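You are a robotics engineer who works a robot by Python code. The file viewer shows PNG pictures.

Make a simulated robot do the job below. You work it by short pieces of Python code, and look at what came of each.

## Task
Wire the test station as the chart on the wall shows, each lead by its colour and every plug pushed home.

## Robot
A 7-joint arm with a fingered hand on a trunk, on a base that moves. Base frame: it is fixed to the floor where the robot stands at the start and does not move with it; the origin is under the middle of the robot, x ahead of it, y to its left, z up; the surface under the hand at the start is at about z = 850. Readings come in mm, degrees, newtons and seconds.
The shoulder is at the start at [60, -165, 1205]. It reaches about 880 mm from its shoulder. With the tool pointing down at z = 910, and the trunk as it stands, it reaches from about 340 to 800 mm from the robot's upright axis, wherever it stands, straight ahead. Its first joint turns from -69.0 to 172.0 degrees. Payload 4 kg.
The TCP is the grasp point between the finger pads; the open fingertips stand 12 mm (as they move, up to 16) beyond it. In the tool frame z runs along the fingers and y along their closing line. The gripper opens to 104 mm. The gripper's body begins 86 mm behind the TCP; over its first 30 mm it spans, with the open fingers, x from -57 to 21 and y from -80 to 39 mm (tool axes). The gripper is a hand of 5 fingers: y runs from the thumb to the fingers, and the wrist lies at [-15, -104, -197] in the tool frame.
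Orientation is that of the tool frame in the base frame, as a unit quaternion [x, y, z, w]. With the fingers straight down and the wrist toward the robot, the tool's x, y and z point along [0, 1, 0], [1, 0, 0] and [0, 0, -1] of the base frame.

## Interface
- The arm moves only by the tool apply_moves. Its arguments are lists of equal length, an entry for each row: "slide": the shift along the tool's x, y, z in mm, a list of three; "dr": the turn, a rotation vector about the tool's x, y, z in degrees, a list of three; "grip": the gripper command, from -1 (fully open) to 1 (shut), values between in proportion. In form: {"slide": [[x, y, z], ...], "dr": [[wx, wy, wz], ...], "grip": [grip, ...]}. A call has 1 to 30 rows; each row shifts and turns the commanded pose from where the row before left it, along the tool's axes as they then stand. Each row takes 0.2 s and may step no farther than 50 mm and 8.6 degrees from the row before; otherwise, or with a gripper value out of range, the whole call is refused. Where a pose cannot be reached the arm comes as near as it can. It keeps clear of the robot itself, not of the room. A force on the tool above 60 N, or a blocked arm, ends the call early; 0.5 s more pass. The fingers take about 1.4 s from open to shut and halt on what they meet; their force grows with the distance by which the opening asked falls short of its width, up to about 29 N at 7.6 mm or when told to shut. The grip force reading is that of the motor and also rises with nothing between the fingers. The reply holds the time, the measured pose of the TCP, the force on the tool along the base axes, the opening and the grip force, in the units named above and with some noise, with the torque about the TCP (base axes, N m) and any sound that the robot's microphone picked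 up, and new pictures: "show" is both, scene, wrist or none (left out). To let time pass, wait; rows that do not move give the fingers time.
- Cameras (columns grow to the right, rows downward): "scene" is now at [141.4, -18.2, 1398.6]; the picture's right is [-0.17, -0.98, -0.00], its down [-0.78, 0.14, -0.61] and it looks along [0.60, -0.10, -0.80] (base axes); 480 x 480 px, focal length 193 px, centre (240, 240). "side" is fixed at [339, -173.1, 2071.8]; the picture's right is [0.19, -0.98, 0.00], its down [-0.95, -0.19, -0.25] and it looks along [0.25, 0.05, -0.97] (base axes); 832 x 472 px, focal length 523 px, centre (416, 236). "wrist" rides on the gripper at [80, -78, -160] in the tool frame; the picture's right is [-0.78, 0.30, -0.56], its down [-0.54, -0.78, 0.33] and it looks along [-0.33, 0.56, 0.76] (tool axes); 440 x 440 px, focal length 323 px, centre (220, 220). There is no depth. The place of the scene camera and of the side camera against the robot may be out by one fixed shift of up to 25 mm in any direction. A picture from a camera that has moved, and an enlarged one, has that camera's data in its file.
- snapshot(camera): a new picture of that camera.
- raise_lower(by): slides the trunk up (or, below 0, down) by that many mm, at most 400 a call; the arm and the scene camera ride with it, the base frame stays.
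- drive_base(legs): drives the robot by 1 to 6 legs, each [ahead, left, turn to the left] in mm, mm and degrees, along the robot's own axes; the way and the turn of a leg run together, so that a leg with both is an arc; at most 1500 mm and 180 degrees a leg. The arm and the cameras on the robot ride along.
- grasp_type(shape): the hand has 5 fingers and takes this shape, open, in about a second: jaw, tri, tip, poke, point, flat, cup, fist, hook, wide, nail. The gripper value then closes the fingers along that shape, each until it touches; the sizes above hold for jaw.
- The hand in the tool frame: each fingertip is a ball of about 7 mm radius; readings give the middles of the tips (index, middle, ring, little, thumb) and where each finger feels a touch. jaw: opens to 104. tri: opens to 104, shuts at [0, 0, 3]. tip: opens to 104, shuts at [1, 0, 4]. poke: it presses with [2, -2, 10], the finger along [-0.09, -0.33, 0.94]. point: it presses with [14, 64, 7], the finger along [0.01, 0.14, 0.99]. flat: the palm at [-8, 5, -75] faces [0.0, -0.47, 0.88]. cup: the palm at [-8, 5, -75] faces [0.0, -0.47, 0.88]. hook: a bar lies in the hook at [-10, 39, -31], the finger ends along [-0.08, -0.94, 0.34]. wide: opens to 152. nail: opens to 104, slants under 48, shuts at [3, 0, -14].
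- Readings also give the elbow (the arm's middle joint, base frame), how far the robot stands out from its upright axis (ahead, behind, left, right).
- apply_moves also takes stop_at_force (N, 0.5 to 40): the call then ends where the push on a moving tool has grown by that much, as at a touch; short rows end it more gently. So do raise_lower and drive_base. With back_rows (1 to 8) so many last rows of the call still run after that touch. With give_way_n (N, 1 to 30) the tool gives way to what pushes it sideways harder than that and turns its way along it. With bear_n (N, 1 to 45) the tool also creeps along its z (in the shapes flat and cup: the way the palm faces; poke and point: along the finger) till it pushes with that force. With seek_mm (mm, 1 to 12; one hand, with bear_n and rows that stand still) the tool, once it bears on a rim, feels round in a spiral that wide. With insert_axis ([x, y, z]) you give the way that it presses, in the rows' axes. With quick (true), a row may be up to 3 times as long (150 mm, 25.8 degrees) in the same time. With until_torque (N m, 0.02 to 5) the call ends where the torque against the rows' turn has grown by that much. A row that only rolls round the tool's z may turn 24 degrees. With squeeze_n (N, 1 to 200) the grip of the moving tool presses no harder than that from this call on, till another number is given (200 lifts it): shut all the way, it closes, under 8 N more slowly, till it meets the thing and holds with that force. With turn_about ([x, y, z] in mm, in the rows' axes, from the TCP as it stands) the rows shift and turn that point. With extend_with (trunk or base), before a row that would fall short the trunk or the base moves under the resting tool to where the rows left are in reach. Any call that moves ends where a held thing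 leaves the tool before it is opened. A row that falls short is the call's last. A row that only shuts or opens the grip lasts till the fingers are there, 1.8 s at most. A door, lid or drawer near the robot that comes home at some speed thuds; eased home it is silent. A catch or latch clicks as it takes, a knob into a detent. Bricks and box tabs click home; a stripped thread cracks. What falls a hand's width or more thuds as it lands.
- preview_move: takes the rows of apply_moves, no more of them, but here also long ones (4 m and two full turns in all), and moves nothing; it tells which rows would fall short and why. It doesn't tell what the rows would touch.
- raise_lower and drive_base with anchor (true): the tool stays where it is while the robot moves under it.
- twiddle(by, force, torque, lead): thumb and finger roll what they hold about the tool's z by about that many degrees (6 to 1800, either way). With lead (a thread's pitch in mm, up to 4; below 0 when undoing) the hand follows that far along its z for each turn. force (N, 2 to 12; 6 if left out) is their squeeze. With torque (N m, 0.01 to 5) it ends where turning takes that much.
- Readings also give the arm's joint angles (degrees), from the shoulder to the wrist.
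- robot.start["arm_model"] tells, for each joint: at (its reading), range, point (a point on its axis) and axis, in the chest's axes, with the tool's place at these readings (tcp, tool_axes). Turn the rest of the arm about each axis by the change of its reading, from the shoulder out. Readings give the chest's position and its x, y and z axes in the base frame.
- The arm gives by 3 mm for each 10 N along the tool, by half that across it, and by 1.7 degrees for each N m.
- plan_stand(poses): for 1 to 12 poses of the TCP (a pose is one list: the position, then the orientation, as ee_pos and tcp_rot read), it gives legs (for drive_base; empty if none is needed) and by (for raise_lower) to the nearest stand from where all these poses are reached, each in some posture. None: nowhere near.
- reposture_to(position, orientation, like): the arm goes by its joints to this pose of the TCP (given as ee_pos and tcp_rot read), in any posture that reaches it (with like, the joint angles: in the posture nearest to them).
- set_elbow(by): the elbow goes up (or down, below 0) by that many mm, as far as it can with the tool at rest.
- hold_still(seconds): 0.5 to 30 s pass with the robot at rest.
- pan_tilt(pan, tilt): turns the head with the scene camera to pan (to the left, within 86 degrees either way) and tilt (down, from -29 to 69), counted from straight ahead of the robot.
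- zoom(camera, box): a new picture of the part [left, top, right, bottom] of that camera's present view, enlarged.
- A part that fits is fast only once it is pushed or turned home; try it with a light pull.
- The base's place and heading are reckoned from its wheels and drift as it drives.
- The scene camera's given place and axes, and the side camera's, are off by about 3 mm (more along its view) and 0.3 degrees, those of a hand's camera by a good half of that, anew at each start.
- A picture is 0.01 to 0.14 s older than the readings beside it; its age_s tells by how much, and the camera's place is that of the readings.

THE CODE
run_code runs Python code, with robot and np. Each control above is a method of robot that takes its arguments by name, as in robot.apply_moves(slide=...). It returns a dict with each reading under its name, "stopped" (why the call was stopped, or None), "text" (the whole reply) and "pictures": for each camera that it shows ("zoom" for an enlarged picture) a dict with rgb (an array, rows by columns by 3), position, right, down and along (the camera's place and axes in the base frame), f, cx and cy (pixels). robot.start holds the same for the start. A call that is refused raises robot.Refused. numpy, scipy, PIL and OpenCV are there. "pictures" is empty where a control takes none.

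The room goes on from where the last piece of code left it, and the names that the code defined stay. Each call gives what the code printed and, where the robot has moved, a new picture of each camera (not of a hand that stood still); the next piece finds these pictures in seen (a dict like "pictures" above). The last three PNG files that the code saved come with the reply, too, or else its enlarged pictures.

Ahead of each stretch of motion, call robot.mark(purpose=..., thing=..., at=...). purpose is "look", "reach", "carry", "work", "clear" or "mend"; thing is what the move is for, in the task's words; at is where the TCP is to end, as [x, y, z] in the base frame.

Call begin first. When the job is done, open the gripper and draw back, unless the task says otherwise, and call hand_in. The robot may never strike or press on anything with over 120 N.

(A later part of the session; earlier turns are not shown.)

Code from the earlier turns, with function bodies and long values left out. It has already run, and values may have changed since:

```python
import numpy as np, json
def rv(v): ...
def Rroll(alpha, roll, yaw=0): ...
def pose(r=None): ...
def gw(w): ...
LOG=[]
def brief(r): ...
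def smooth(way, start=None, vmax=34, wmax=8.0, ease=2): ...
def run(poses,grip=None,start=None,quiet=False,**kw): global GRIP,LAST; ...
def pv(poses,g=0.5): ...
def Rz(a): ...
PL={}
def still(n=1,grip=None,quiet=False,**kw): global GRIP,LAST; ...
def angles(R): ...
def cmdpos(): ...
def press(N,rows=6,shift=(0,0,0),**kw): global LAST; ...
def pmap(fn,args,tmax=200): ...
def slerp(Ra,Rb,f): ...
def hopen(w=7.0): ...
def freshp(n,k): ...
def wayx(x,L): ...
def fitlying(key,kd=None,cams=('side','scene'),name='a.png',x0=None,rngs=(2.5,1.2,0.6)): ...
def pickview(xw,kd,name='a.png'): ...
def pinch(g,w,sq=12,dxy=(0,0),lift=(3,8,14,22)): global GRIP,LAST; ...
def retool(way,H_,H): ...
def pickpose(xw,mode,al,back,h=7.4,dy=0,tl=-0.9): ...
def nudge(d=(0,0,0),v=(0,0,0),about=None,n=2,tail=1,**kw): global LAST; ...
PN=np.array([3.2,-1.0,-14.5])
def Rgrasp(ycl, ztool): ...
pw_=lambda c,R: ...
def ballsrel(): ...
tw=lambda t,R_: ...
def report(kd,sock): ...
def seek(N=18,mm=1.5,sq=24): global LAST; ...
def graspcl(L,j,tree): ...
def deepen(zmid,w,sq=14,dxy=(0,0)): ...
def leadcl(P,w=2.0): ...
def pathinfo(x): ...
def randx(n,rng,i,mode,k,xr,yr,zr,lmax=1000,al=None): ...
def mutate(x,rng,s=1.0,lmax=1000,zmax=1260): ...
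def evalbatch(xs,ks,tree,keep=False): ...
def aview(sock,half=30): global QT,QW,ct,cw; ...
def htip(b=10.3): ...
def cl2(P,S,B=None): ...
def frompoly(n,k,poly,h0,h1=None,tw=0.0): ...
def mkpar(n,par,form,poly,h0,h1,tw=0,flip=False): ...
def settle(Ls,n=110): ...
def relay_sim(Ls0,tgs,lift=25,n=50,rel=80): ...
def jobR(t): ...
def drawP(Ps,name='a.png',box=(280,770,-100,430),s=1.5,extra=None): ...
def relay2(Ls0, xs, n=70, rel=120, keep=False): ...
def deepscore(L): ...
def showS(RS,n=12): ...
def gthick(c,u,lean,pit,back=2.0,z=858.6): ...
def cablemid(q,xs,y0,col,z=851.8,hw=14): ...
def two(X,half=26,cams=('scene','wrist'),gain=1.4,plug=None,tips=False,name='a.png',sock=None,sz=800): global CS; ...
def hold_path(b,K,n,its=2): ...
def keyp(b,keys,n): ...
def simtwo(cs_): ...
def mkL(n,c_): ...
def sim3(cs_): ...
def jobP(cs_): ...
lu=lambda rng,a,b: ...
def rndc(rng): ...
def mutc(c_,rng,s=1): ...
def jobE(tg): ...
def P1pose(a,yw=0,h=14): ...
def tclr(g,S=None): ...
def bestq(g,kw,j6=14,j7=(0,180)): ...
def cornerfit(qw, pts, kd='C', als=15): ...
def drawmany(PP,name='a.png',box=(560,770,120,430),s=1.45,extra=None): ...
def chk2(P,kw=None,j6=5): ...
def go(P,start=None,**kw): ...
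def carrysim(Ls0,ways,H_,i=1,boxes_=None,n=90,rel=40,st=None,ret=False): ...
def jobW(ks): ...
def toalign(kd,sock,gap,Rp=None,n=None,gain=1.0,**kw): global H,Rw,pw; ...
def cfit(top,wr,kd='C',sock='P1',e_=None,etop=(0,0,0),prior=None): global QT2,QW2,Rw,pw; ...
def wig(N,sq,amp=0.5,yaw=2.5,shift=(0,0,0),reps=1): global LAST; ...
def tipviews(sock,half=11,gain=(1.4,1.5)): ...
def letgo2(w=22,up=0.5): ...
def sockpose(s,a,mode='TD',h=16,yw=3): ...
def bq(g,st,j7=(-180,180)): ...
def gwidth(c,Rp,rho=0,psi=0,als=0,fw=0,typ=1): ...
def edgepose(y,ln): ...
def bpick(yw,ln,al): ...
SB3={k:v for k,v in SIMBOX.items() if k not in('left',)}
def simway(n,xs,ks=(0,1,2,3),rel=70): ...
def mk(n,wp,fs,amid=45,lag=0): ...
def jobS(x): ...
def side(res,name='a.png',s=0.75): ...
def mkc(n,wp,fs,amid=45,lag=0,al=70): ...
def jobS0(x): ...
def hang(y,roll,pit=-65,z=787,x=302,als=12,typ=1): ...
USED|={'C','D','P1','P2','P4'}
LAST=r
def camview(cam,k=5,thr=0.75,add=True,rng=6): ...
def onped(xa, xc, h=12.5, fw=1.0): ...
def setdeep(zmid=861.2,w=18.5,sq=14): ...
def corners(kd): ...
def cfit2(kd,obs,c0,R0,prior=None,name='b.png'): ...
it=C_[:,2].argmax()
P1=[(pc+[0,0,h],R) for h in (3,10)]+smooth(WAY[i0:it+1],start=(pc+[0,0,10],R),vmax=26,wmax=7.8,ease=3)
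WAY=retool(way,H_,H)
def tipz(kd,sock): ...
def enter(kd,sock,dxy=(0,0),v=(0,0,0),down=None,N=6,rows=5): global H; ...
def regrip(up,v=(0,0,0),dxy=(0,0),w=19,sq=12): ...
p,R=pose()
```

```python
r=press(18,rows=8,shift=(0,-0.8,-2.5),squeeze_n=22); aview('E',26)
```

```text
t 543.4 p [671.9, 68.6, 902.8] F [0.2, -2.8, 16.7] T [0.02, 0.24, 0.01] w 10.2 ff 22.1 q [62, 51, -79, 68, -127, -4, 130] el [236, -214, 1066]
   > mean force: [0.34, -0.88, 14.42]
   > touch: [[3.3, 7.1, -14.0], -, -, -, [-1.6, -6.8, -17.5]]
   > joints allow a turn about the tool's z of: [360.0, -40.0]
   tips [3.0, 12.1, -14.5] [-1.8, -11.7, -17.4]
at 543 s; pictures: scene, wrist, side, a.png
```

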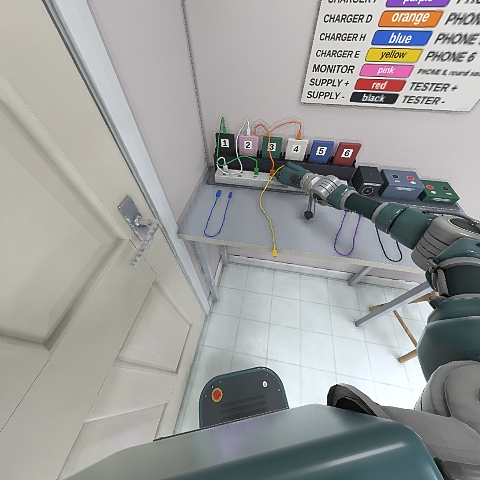

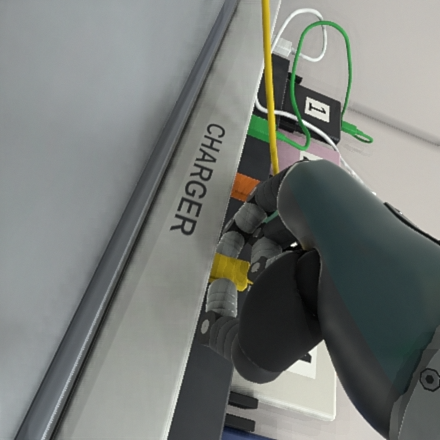

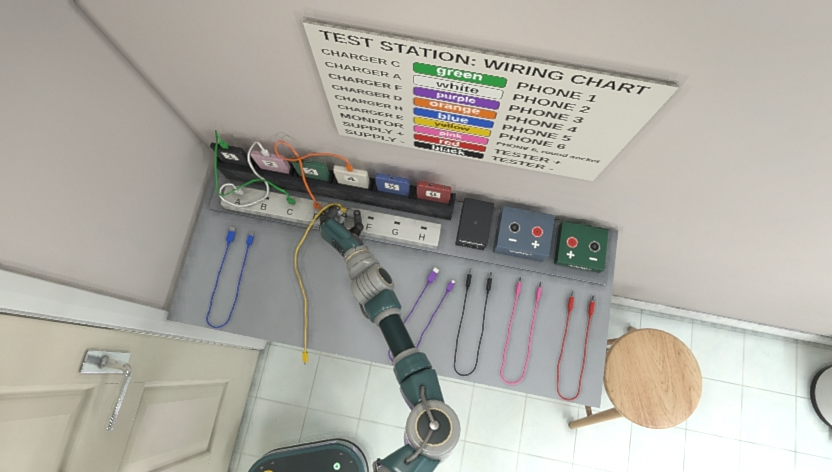

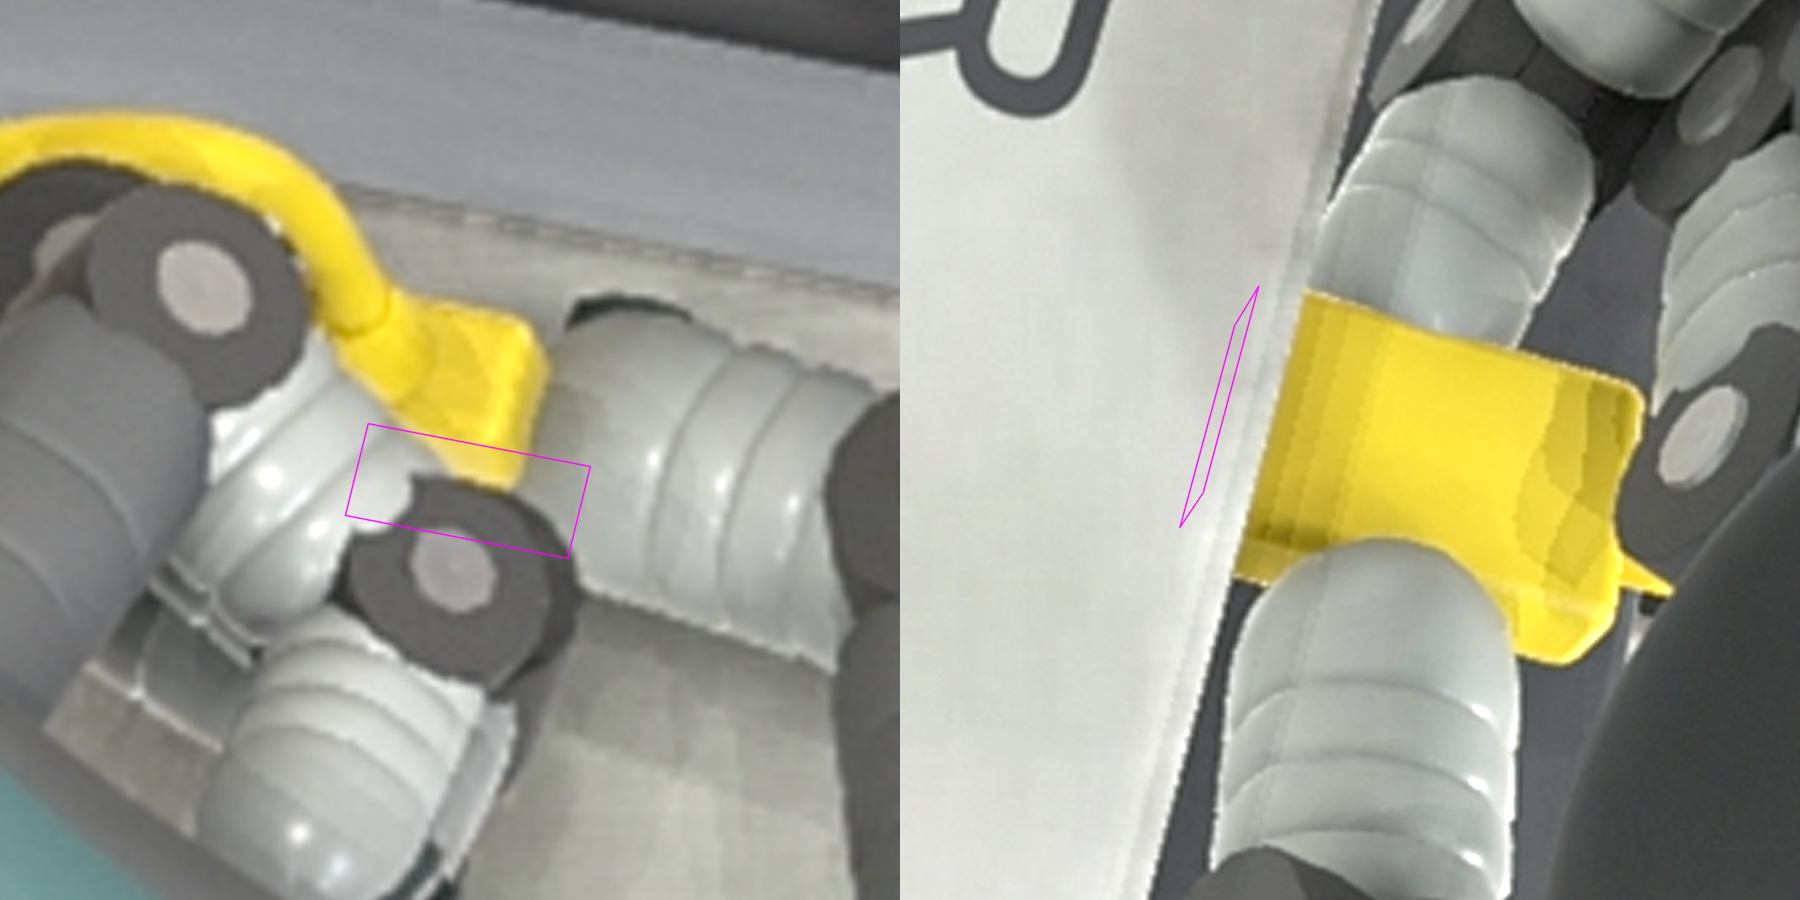

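```python
for r in LOG:
    for l in r['text'].split('\n'):
        if 'sound' in l or 'click' in l or 'snap' in l or 'heard' in l: print(r['clock'],l,r['ft_force'],r['ee_pos'])
cfit(dict(rrb=(531,322),rrf=(500,440)),dict(rlf=(740,390),rrf=(712,617),rrb=(668,662)),'A','E',prior=[2,2,6,8,3,3])
```

```text
52.0 heard: snap [2.0, -0.3, 16.2] [670.4, 320.9, 901.2]
66.5 heard: pop [-0.2, -0.5, 1.5] [671.1, 319.8, 911.6]
86.1 heard: snap [0.8, -0.1, 17.2] [669.6, 318.0, 902.2]
217.1 heard: snap [0.8, -1.1, 16.0] [731.5, 235.3, 1024.0]
264.9 heard: snap [-1.4, -1.8, 16.8] [670.2, 133.0, 908.6]
283.4 heard: thud [-0.3, -0.6, 0.3] [708.2, 64.1, 1031.0]
363.9 heard: snap [-0.2, 0.3, 4.9] [731.8, 50.1, 1018.4]
396.1 heard: snap [-0.5, -1.0, 3.1] [673.2, 195.1, 905.6]
482.4 heard: snap [0.5, 3.6, 12.5] [733.6, 331.1, 1023.2]
536.5 heard: snap [-1.2, 1.0, 3.9] [674.5, 68.0, 907.3]
fit [ 0.4  -1.75 -3.21  2.01 -0.52  0.27] res [ 1.5  0.1 -0.3 -0.3  0.3 -1.2 -0.1  0.1  0.1  0.1  0.2 -0.9 -0.5  0.3 -0.2  0.1]
tip-sock [  0.49  -0.55 -10.13] tilt [-3.17 -0.01 -3.33] in tool [  0.94   1.76 -13.86]
at 543 s; pictures: a.png
```

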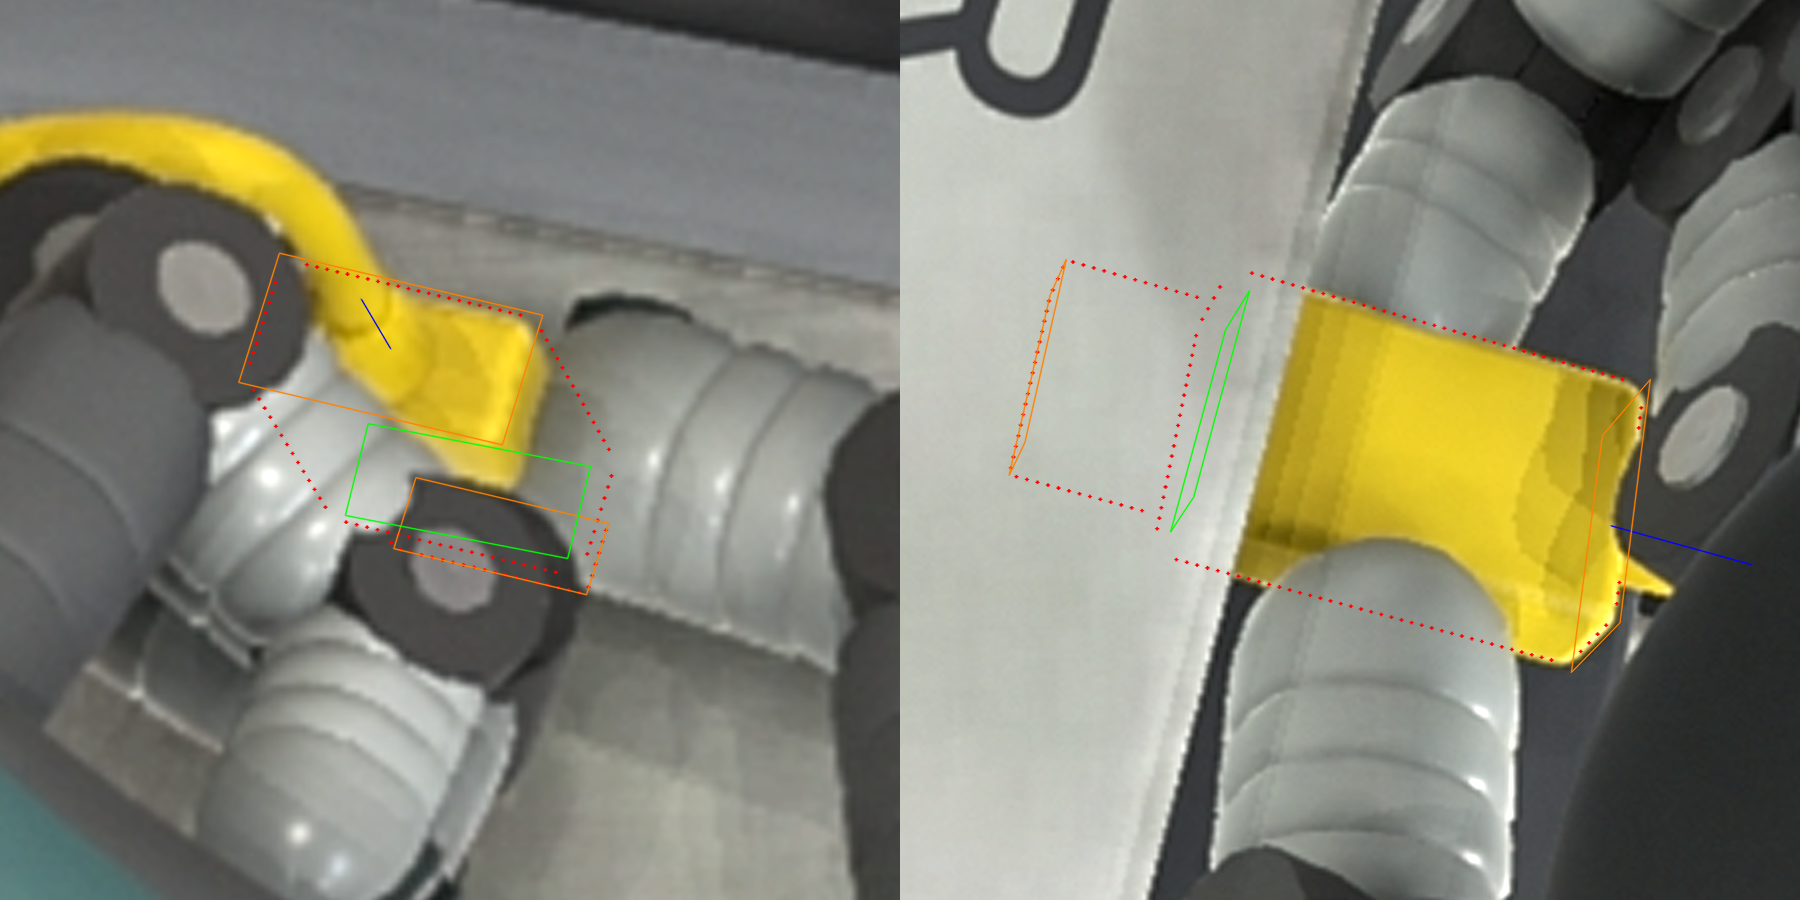

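```python
_brief=brief
def brief(r):
    _brief(r); nh=getattr(brief,'n',len(LOG)-1)
    for q in LOG[nh:-1]:
        for l in q['text'].split('\n'):
            if l.startswith('heard'): print('   >> at',q['clock'],l)
    brief.n=len(LOG)
USED.add('E')
robot.mark(purpose='clear',thing='yellow big plug in charger E',at=(pose()[0]+[-55,-10,25]).tolist())
letgo2(22); p,R=pose(); pc=cmdpos()
x_=fitlying('purpleA',cams=('side','scene'),name='b.png'); print(x_)
gP=pickpose(PL['purpleA'],'HS',70,5)
Pa=[(pc+[0,0,4],R),(pc+[-4,0,8],R),(pc+[-14,0,11],R)]
P=smooth([(pc+[-55,-8,25],R),(np.array([585,-30,985.]),Rroll(36,-140,-3)),(np.array([550,-140,960.]),Rroll(60,125,-15)),(gP[0]+[0,0,24],gP[1])],start=Pa[-1],vmax=34)
print(len(P),pv(Pa+P),cl2(P[2:],hopen(4),SB3),min((p_+R_@[80,-78,-160])[2] for p_,R_ in P))
```

```text
unloaded [0.1, -1.3, 5.6]
t 546.2 p [670.9, 67.1, 906.6] F [-0.4, -0.4, -0.1] T [0.02, -0.01, -0.02] w 23.1 ff 0.0 q [62, 52, -78, 70, -126, -3, 129] el [233, -215, 1068]
   > mean force: [0.16, -0.31, 0.88]
   > joints allow a turn about the tool's z of: [360.0, -40.0]
   tips [1.8, 18.9, -14.0] [2.3, -18.9, -14.7]
purpleA [ 556.61 -160.14  -19.78] was [ 554.98 -161.14  -19.52] fit 0.76
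[ 556.61 -160.14  -19.78]
26 every row is in reach {} 885.915060736411
at 546 s; pictures: scene, wrist, side, b.png
```

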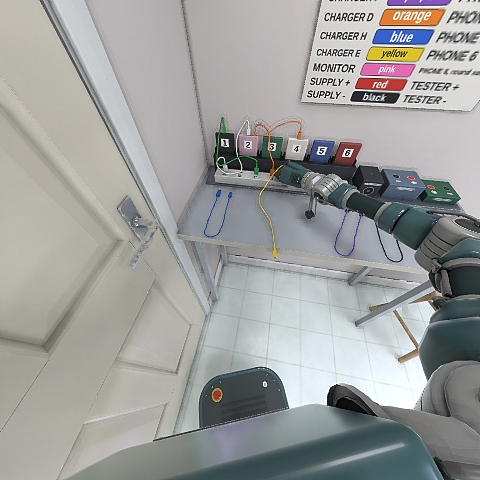

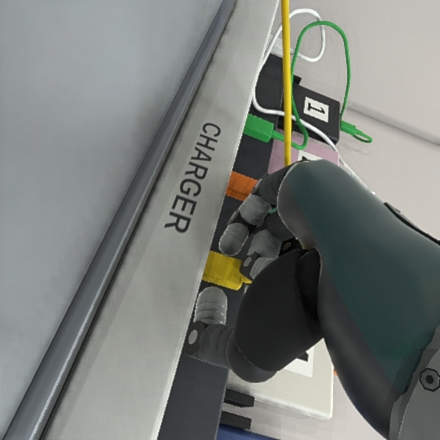

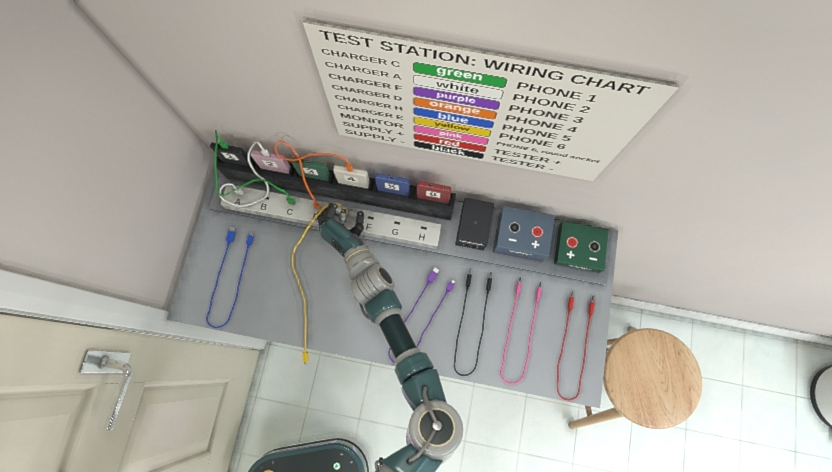

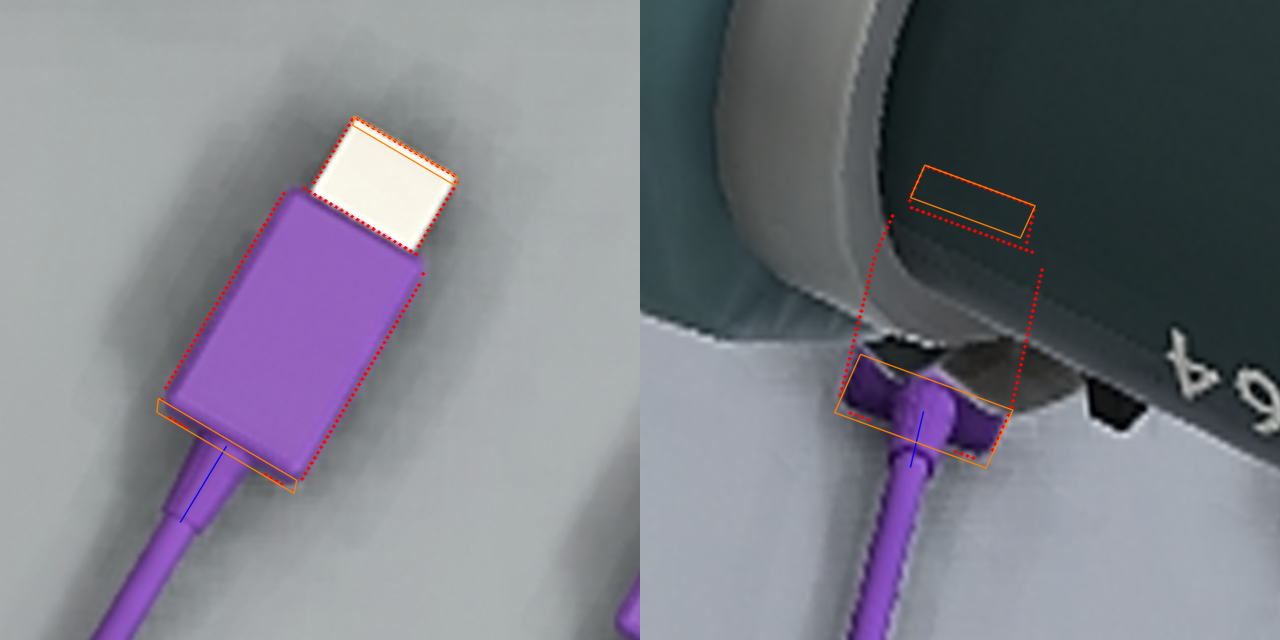

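```python
PL['purpleA']=x_; PL['purpleC']=fitlying('purpleC',cams=('side',),name=None)
gP=pickpose(PL['purpleA'],'HS',70,5)
P=smooth([(pc+[-55,-8,25],R),(np.array([585,-30,985.]),Rroll(36,-140,-3)),(np.array([550,-140,960.]),Rroll(60,125,-15)),(gP[0]+[-1,0,22],gP[1])],start=Pa[-1],vmax=34)
r=run(Pa+P[:3],start=(pc,R))
robot.mark(purpose='reach',thing='purple lead, big plug',at=gP[0].tolist())
r=go(P[3:],start=P[2],grip=gw(25)); pickview(PL['purpleA'],'A')
```

```text
purpleC [ 542.04 -206.07  -20.97] was [ 540.66 -207.15  -19.42] fit 0.73
t 547.9 p [605.3, 46.6, 940.1] F [0.5, 0.7, 0.2] T [0.05, 0.01, 0.03] w 22.6 ff 0.1 q [46, 62, -54, 91, -128, 12, 123] el [186, -268, 1057]
   > joints allow a turn about the tool's z of: [100.0, -220.0]
   tips [1.9, 17.9, -14.6] [2.3, -18.9, -14.7]
   err [-0.97 -1.1   0.73] [ 0.12 -0.04 -0.27]
t 553.3 p [550.8, -159.4, 866.2] F [0.5, 0.6, -0.7] T [0.02, 0.0, -0.04] w 25.7 ff 0.1 q [85, 51, -105, 70, -120, 97, -21] el [256, -204, 1152]
   > joints allow a turn about the tool's z of: [200.0, -140.0]
   tips [2.4, 19.7, -15.0] [2.9, -20.0, -14.9]
   err [-1.97  1.23  0.98] [ 0.05 -0.15 -0.15]
at 553 s; pictures: scene, wrist, side, a.png
```

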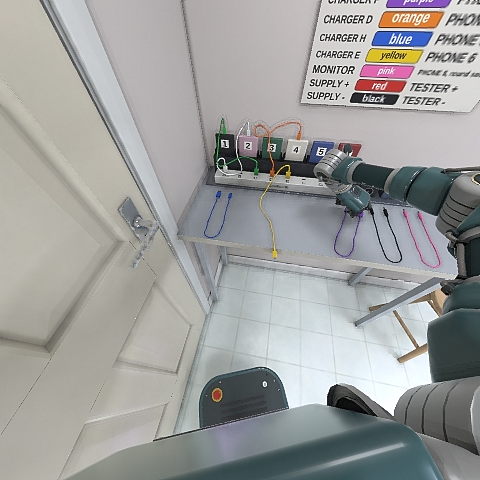

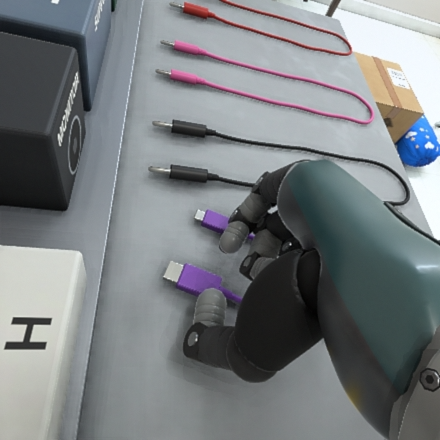

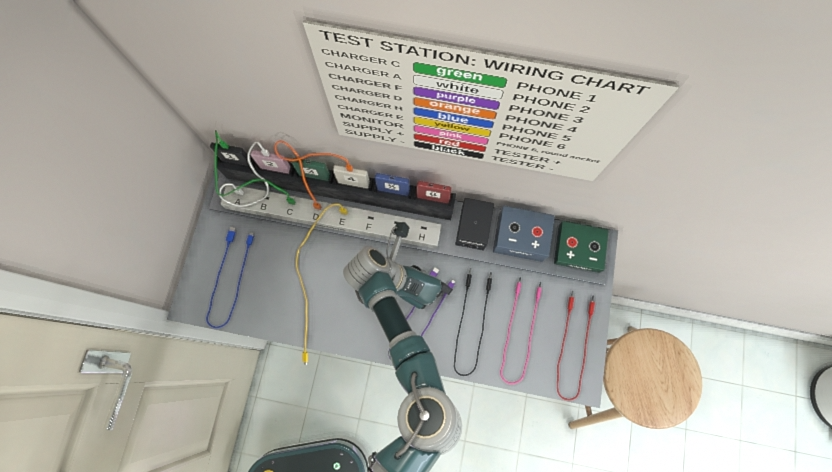

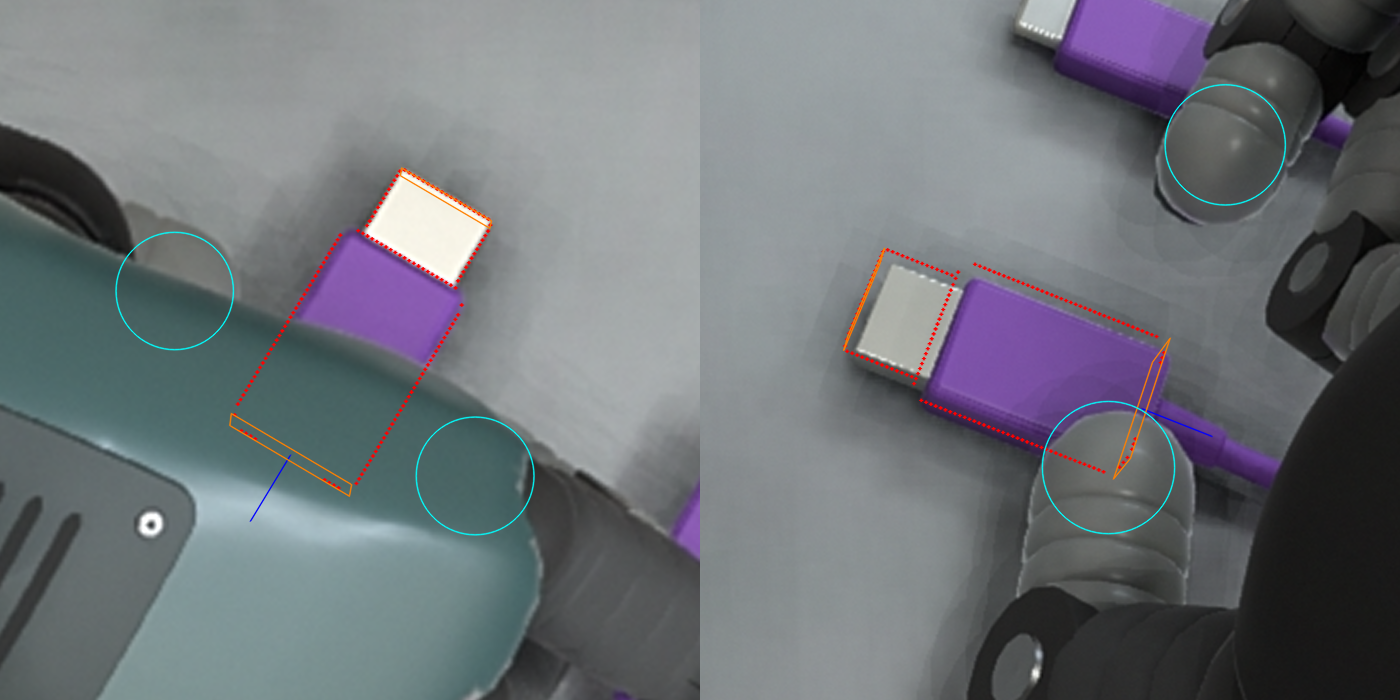

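```python
xa=PL['purpleA']+[0.0,0.4,0]; gP=pickpose(xa,'HS',70,5)
p0,R0=pinch(gP,25,sq=10,lift=None); print('pinch at',p0+R0@PN)
robot.mark(purpose='carry',thing='purple lead, big plug',at=(np.r_[PL['purpleC'][:2],861]-R0@PN).tolist())
if LAST['gripper_width']>10:
    r=onped(xa,PL['purpleC']+[0,0.4,0],fw=0.0); X=pose()[0]+pose()[1]@PN; print(X); two(X+[0,0,-4],34,cams=('side','wrist'),gain=1.2,tips=True)
```

```text
t 555.4 p [553.6, -161.1, 844.6] F [-0.1, 0.3, 0.8] T [0.03, -0.01, 0.01] w 25.6 ff 0.1 q [83, 50, -105, 66, -120, 94, -21] el [265, -196, 1138]
   > touch: [-, -, -, -, [-2.4, -23.5, -7.4]]
   > joints allow a turn about the tool's z of: [200.0, -140.0]
   > stopped in row 8: the force on the tool changed by as much as was asked; the commanded pose now lies on the row's line, as far along as the tool got
   tips [2.4, 19.7, -15.0] [2.9, -20.0, -14.9]
   err [-0.17 -0.87  3.88] [ 0.07 -0.18 -0.28]
t 556.9 p [555.5, -160.9, 844.2] F [-0.4, 0.6, 0.3] T [0.02, 0.0, -0.01] w 13.8 ff 9.0 q [83, 50, -105, 67, -120, 94, -20] el [265, -196, 1138]
   > mean force: [0.01, -0.01, 2.06]
   > touch: [[1.4, 6.6, -11.6], -, -, -, [1.0, -11.2, -11.8]]
   > joints allow a turn about the tool's z of: [200.0, -130.0]
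   tips [3.3, 13.0, -13.9] [3.5, -15.3, -16.5]
pinch at [ 554.05 -159.1   858.9 ]
t 558.7 p [539.6, -207.2, 856.7] F [-0.2, -0.2, -0.2] T [0.0, 0.03, 0.0] w 11.2 ff 4.7 q [84, 57, -106, 71, -121, 95, -22] el [241, -231, 1149]
   > touch: [[2.2, 7.3, -12.9], -, -, -, [3.3, -8.8, -13.9]]
   > joints allow a turn about the tool's z of: [200.0, -130.0]
   tips [2.3, 12.0, -13.2] [3.3, -14.6, -15.2]
   err [ 0.32 -0.12  0.17] [0.03 0.31 0.01]
[ 538.26 -205.38  871.41]
at 559 s; pictures: scene, wrist, side, a.png
```

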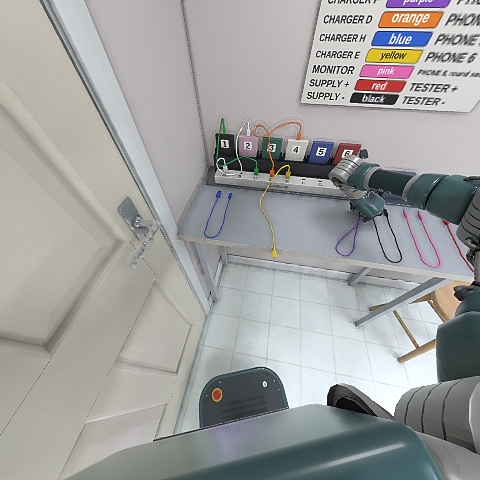

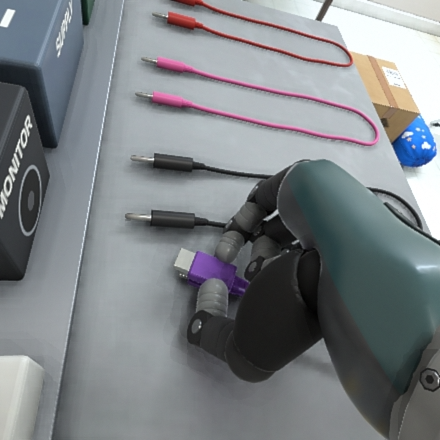

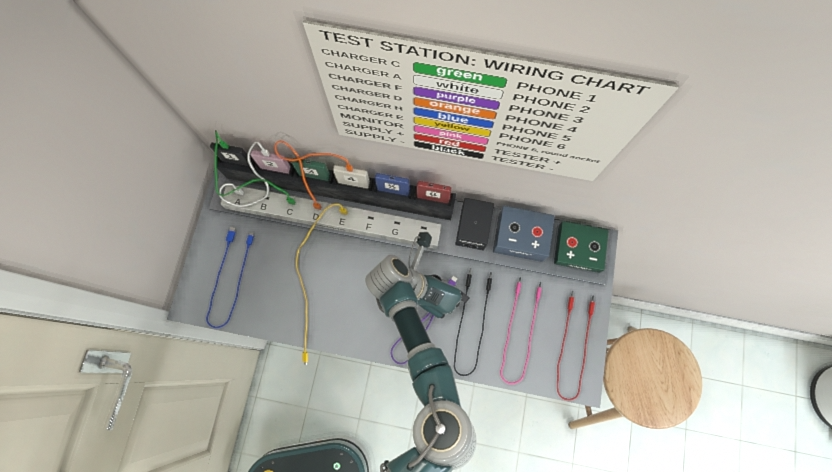

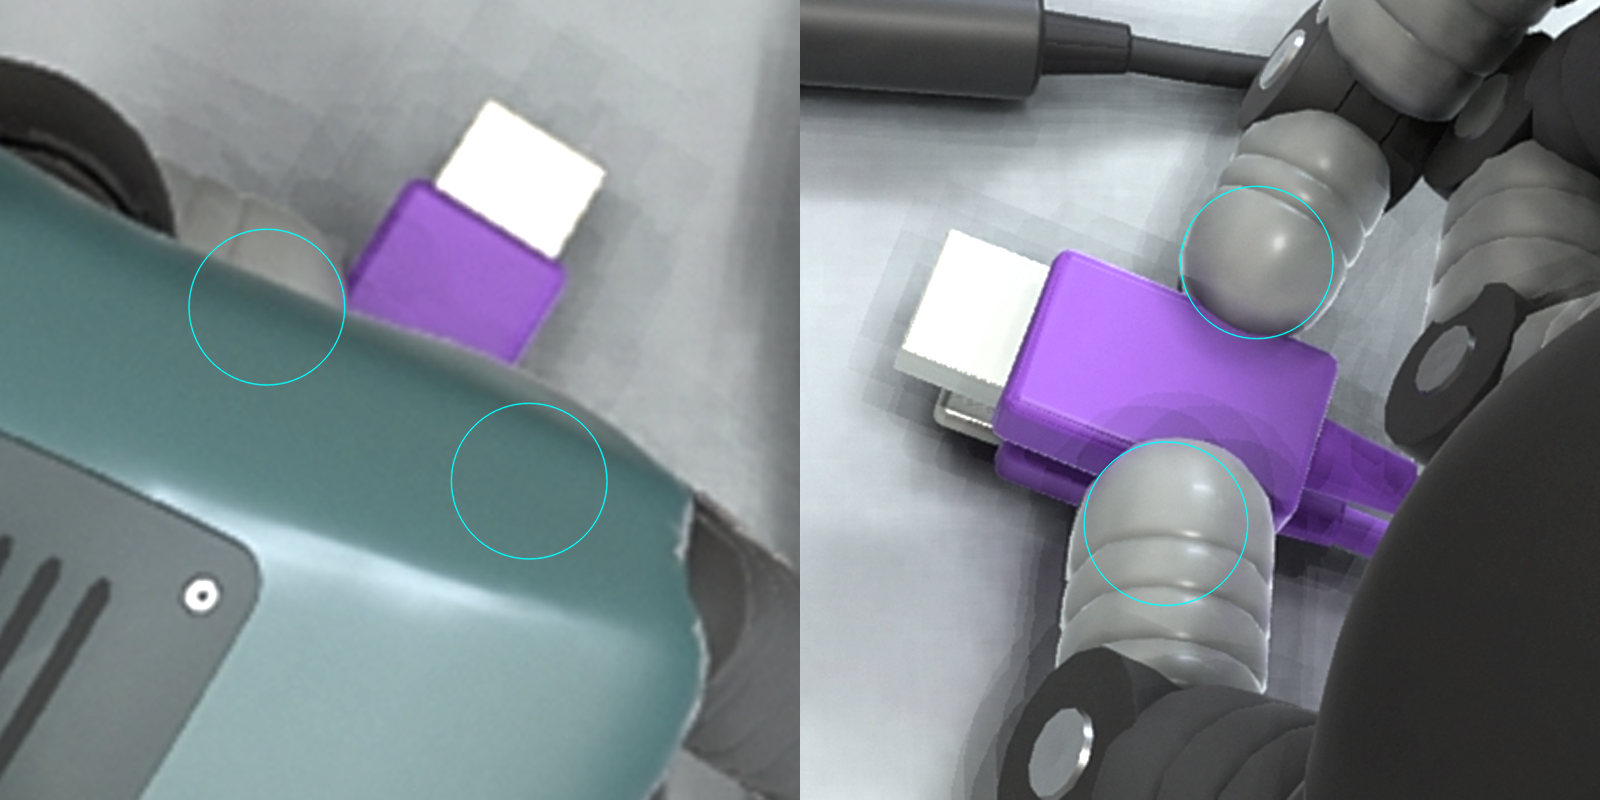

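```python
def setdeep(zmid=861.2,w=18.5,sq=14,dxy=(0,0)):
    p,R=pose(); pc=cmdpos(); zb=(p+R@PN)[2]; dn=zb-(zmid+2.6)
    r=run([(pc-[0,0,h],R) for h in (dn*0.4,dn*0.7,dn*0.9,dn+0.8)],start=(pc,R),stop_at_force=1.5); print('balls',pose()[0]+R@PN)
    return deepen(zmid,w,sq,dxy)
r=setdeep(862.0,dxy=(-2.0,0.8)); X=pose()[0]+pose()[1]@PN; two(X,34,cams=('side','wrist'),gain=1.2,tips=True)
```

```text
t 560.3 p [540.4, -206.5, 851.4] F [0.2, 0.4, -0.2] T [0.04, -0.05, -0.01] w 11.3 ff 4.2 q [84, 56, -106, 70, -121, 94, -22] el [242, -227, 1147]
   > touch: [[1.5, 6.9, -12.4], -, -, -, [3.1, -9.6, -14.3]]
   > joints allow a turn about the tool's z of: [200.0, -90.0]
   > stopped in row 4: the force on the tool changed by as much as was asked; the commanded pose now lies on the row's line, as far along as the tool got
   tips [2.9, 11.9, -14.2] [3.3, -14.6, -15.2]
   err [0.75 0.43 3.22] [ 0.02 -0.   -0.11]
balls [ 539.06 -204.68  866.11]
sink -4.110303560274815 cmd-meas [-0.82 -0.87 -1.44]
balls at [ 537.27 -203.96  861.9 ] [-0.8, -1.2, -0.3] None
t 563.4 p [538.7, -205.9, 847.1] F [-0.6, -0.3, -0.4] T [-0.03, 0.02, -0.02] w 12.2 ff 14.1 q [83, 56, -106, 71, -121, 94, -21] el [243, -228, 1145]
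   > mean force: [-0.1, 0.0, -0.02]
   > touch: [[2.8, 8.2, -14.5], -, -, -, [2.3, -8.0, -15.8]]
   > joints allow a turn about the tool's z of: [200.0, -90.0]
   tips [3.6, 12.0, -14.3] [2.9, -12.3, -15.6]
at 564 s; pictures: scene, wrist, side, a.png
```

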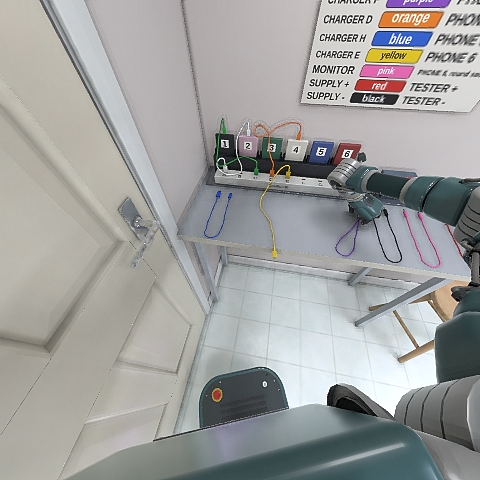

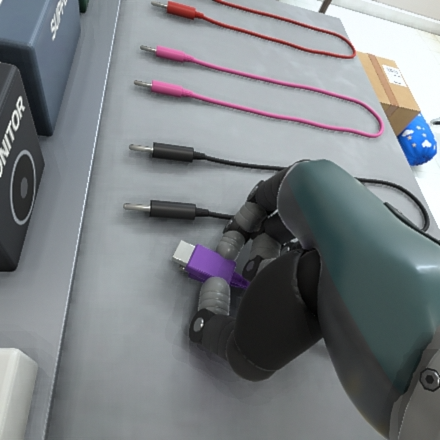

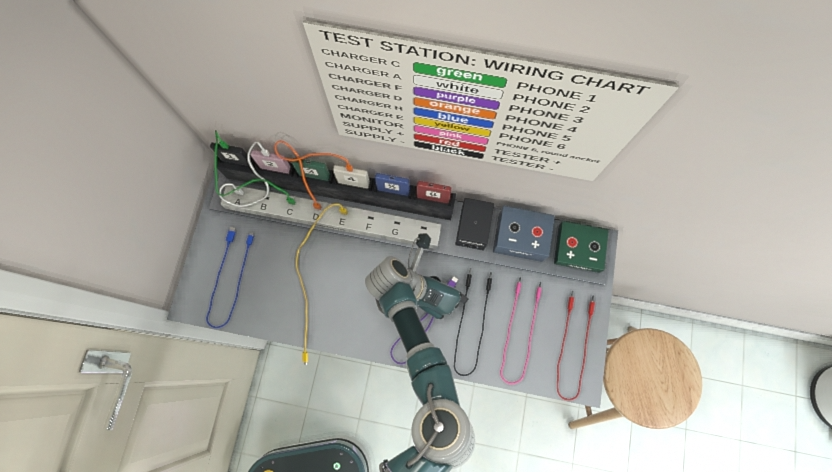

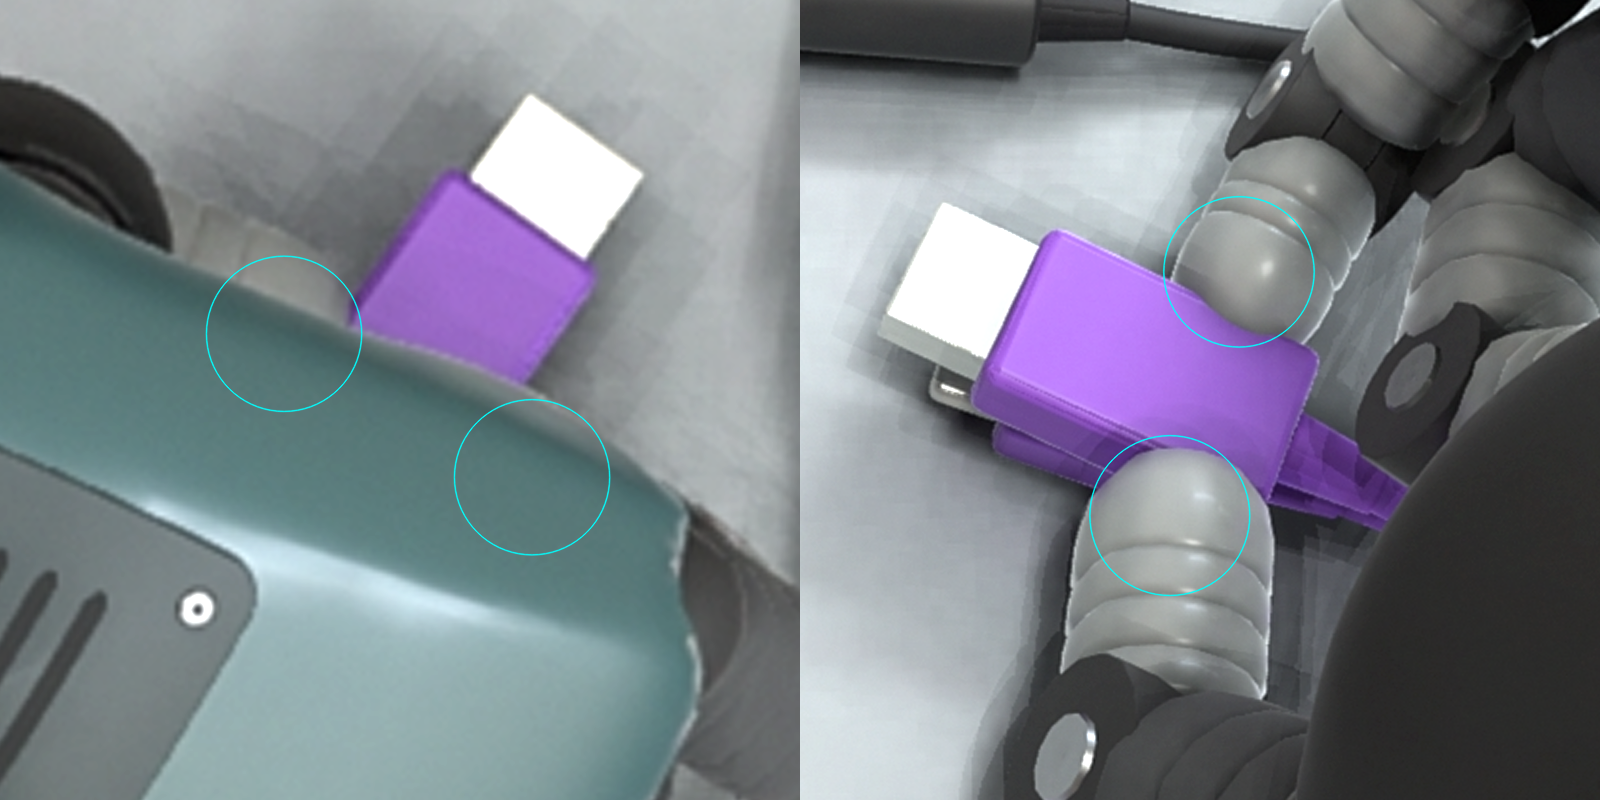

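```python
X=pose()[0]+pose()[1]@PN
pw,Rw=cfit2('A',dict(side=dict(trf=(531,95),tlf=(642,175),frf=(451,171),flf=(594,272)),wrist=dict(tlf=(145,205),trf=(88,314),trb=(80,335),flf=(255,231),frf=(190,365),frb=(174,402),rlf=(517,352))),np.array([543,-206,861.5]),Rz(-24),prior=[3,3,0.3,0.5,0.5,5])
p,R=pose(); H=(R.T@(pw-p),R.T@Rw); print(ballsrel())
XP=mk('purple',[[542,-206,885],[440,-110,1100],[303,-60,1312],[290,-60,1160],[470,-55,1070]],[0,0.2,0.42,0.5,.75],amid=35)
res=pmap(jobS,[XP],100); side(res)
def swing(X_):
    global WAY,it,P1
    g,H_,way,seat=wayx(X_,freshp(X_['n'],0)); WAY=retool(way,H_,H); C_=np.array([p+R@H[0] for p,R in WAY]); it=C_[:,2].argmax(); i0=np.argmax(C_[:,2]>900); print(i0,it,len(WAY),C_[i0],C_[it],C_[-1])
    pc,R=cmdpos(),pose()[1]; P1=[(pc+[0,0,h],R) for h in (3,10)]+smooth(WAY[i0:it+1],start=(pc+[0,0,10],R),vmax=26,wmax=7.8,ease=4)
    print(len(P1),pv(P1),pv(P1[::3]+WAY[it::2]),[int(bq(x,(-158,88,20.5,-40))[0]) for x in WAY[::3]],np.round(angles(WAY[-1][1])),cl2(WAY[i0:],hopen(0),SB3)); return pc,R
st_=swing(XP)
```

```text
fit [-1.01 -0.04  0.2   0.08 -0.16 -0.89] res [-1.4  2.5 -0.9  2.7 -0.9  1.3 -0.1  2.3 -1.  -1.8 -1.1 -0.6 -0.8 -0.5 -0.6 -2.5 -2.3  1.9 -2.   0.7  1.2 -0.3 -0.3 -0.   0.7  0.2 -0.3 -0.2]
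c [ 541.99 -206.04  861.7 ] [-25.   0.   0.] in tool [  7.88  -0.9  -12.7 ]
[[ -3.81 -13.15   0.25]
 [ -6.33  11.06   0.89]]
[([302, 5, 783], [-179, -66, 150]), ([291, 9, 810], [179, -41, 130]), ([316, 0, 767], [-180, -81, 165]), ([300, 15, 800], [179, -53, 143])] [170. 161. 173. 161.]
4 22 46 [ 521.78 -196.    913.91] [ 301.67  -60.   1310.59] [658.03   6.29 924.7 ]
27 every row is in reach every row is in reach [25, 23, 16, 17, 15, 12, 9, 9, 15, 13, 11, 20, 31, 45, 62, 69] [ 20. -94.  -0.] {}
at 564 s; pictures: scene, wrist, side, b.png, a.png
```

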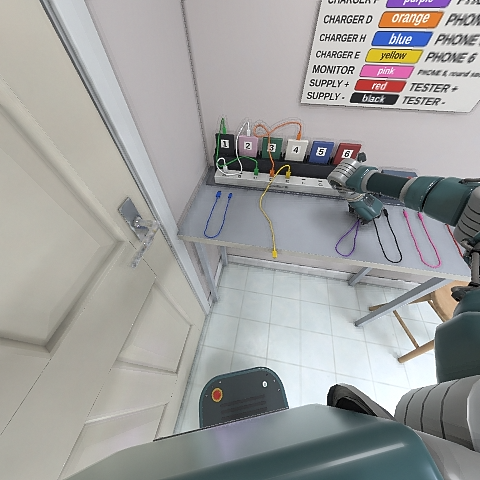

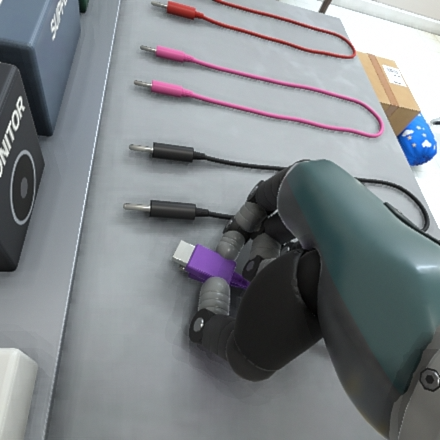

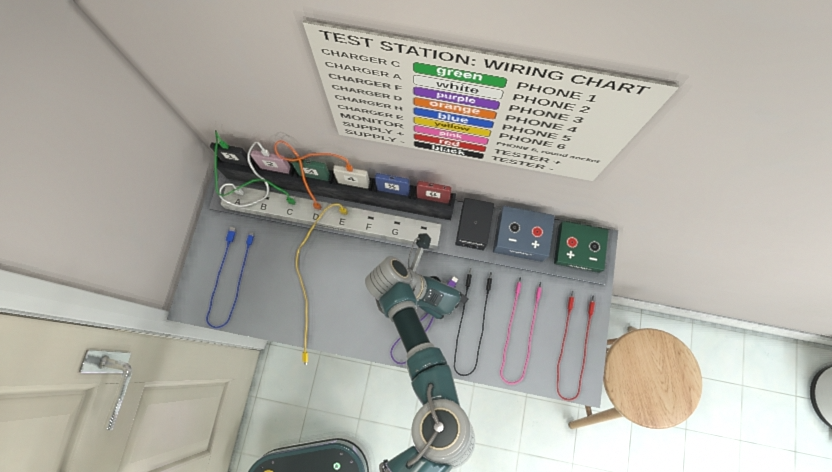

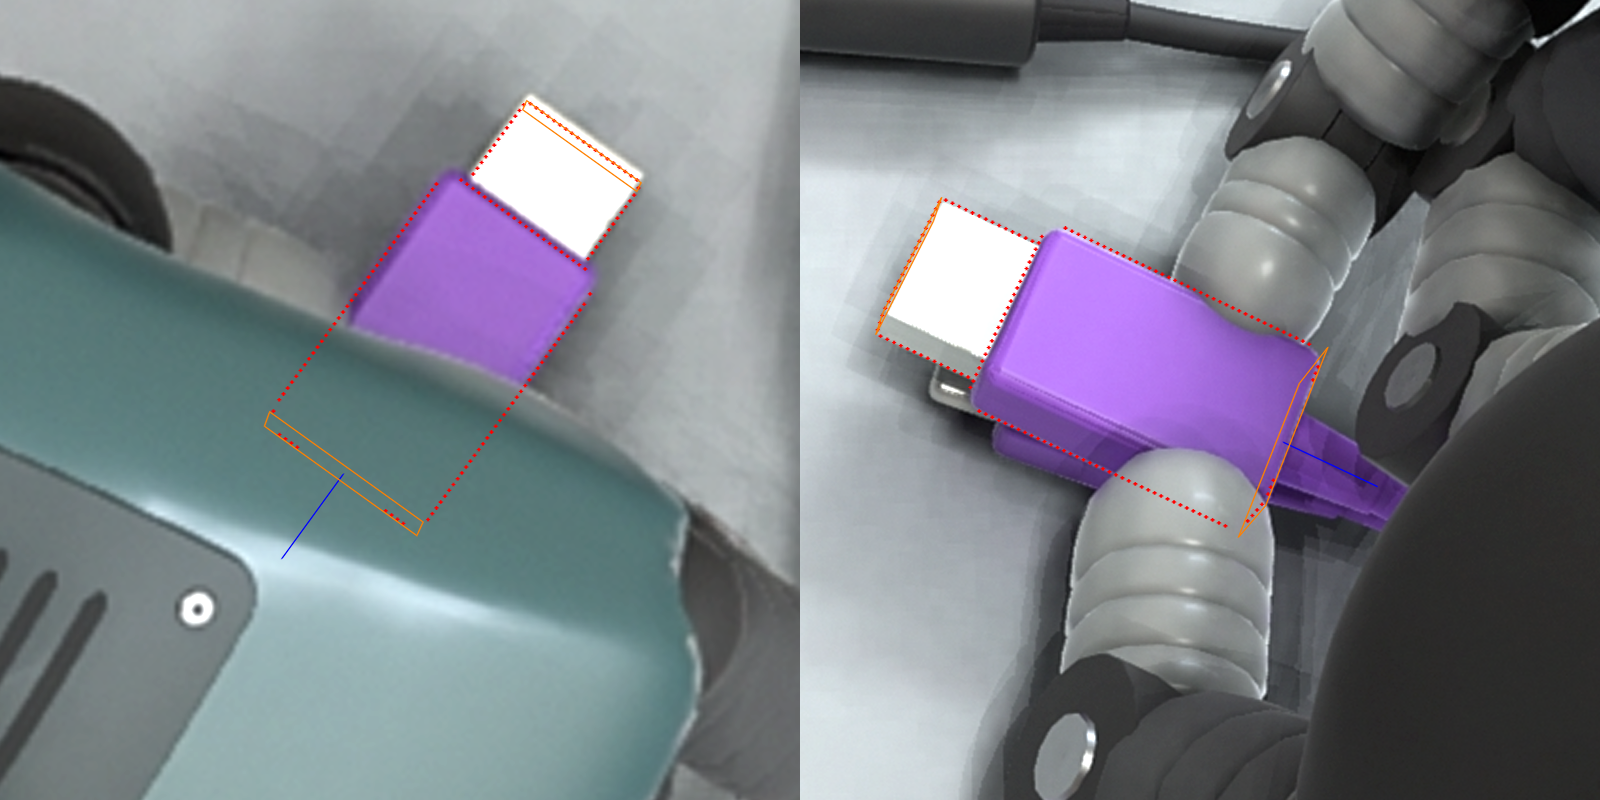

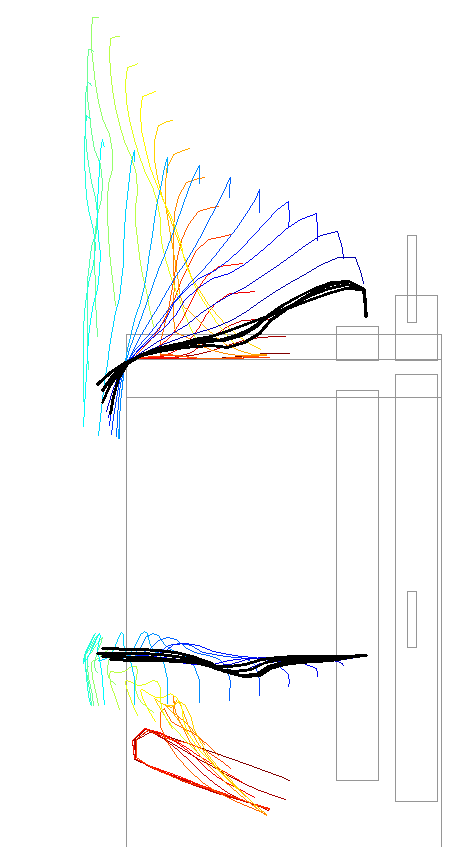

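```python
robot.mark(purpose='carry',thing='purple lead, big plug to charger F',at=WAY[-1][0].tolist())
r=go(P1,start=st_)
```

```text
t 569.4 p [309.8, -53.3, 1300.3] F [0.5, -0.3, -0.5] T [-0.02, 0.0, 0.01] w 10.7 ff 14.1 q [167, 52, -124, 107, -60, 115, 62] el [105, -263, 1384]
   > touch: [[2.7, 7.9, -13.8], -, -, -, [1.8, -8.3, -14.9]]
   > joints allow a turn about the tool's z of: [120.0, -10.0]
   tips [3.6, 12.0, -14.3] [2.0, -12.9, -15.9]
   err [-1.07  1.03  0.07] [-0.41  0.05 -0.18]
at 570 s; pictures: scene, wrist, side
```

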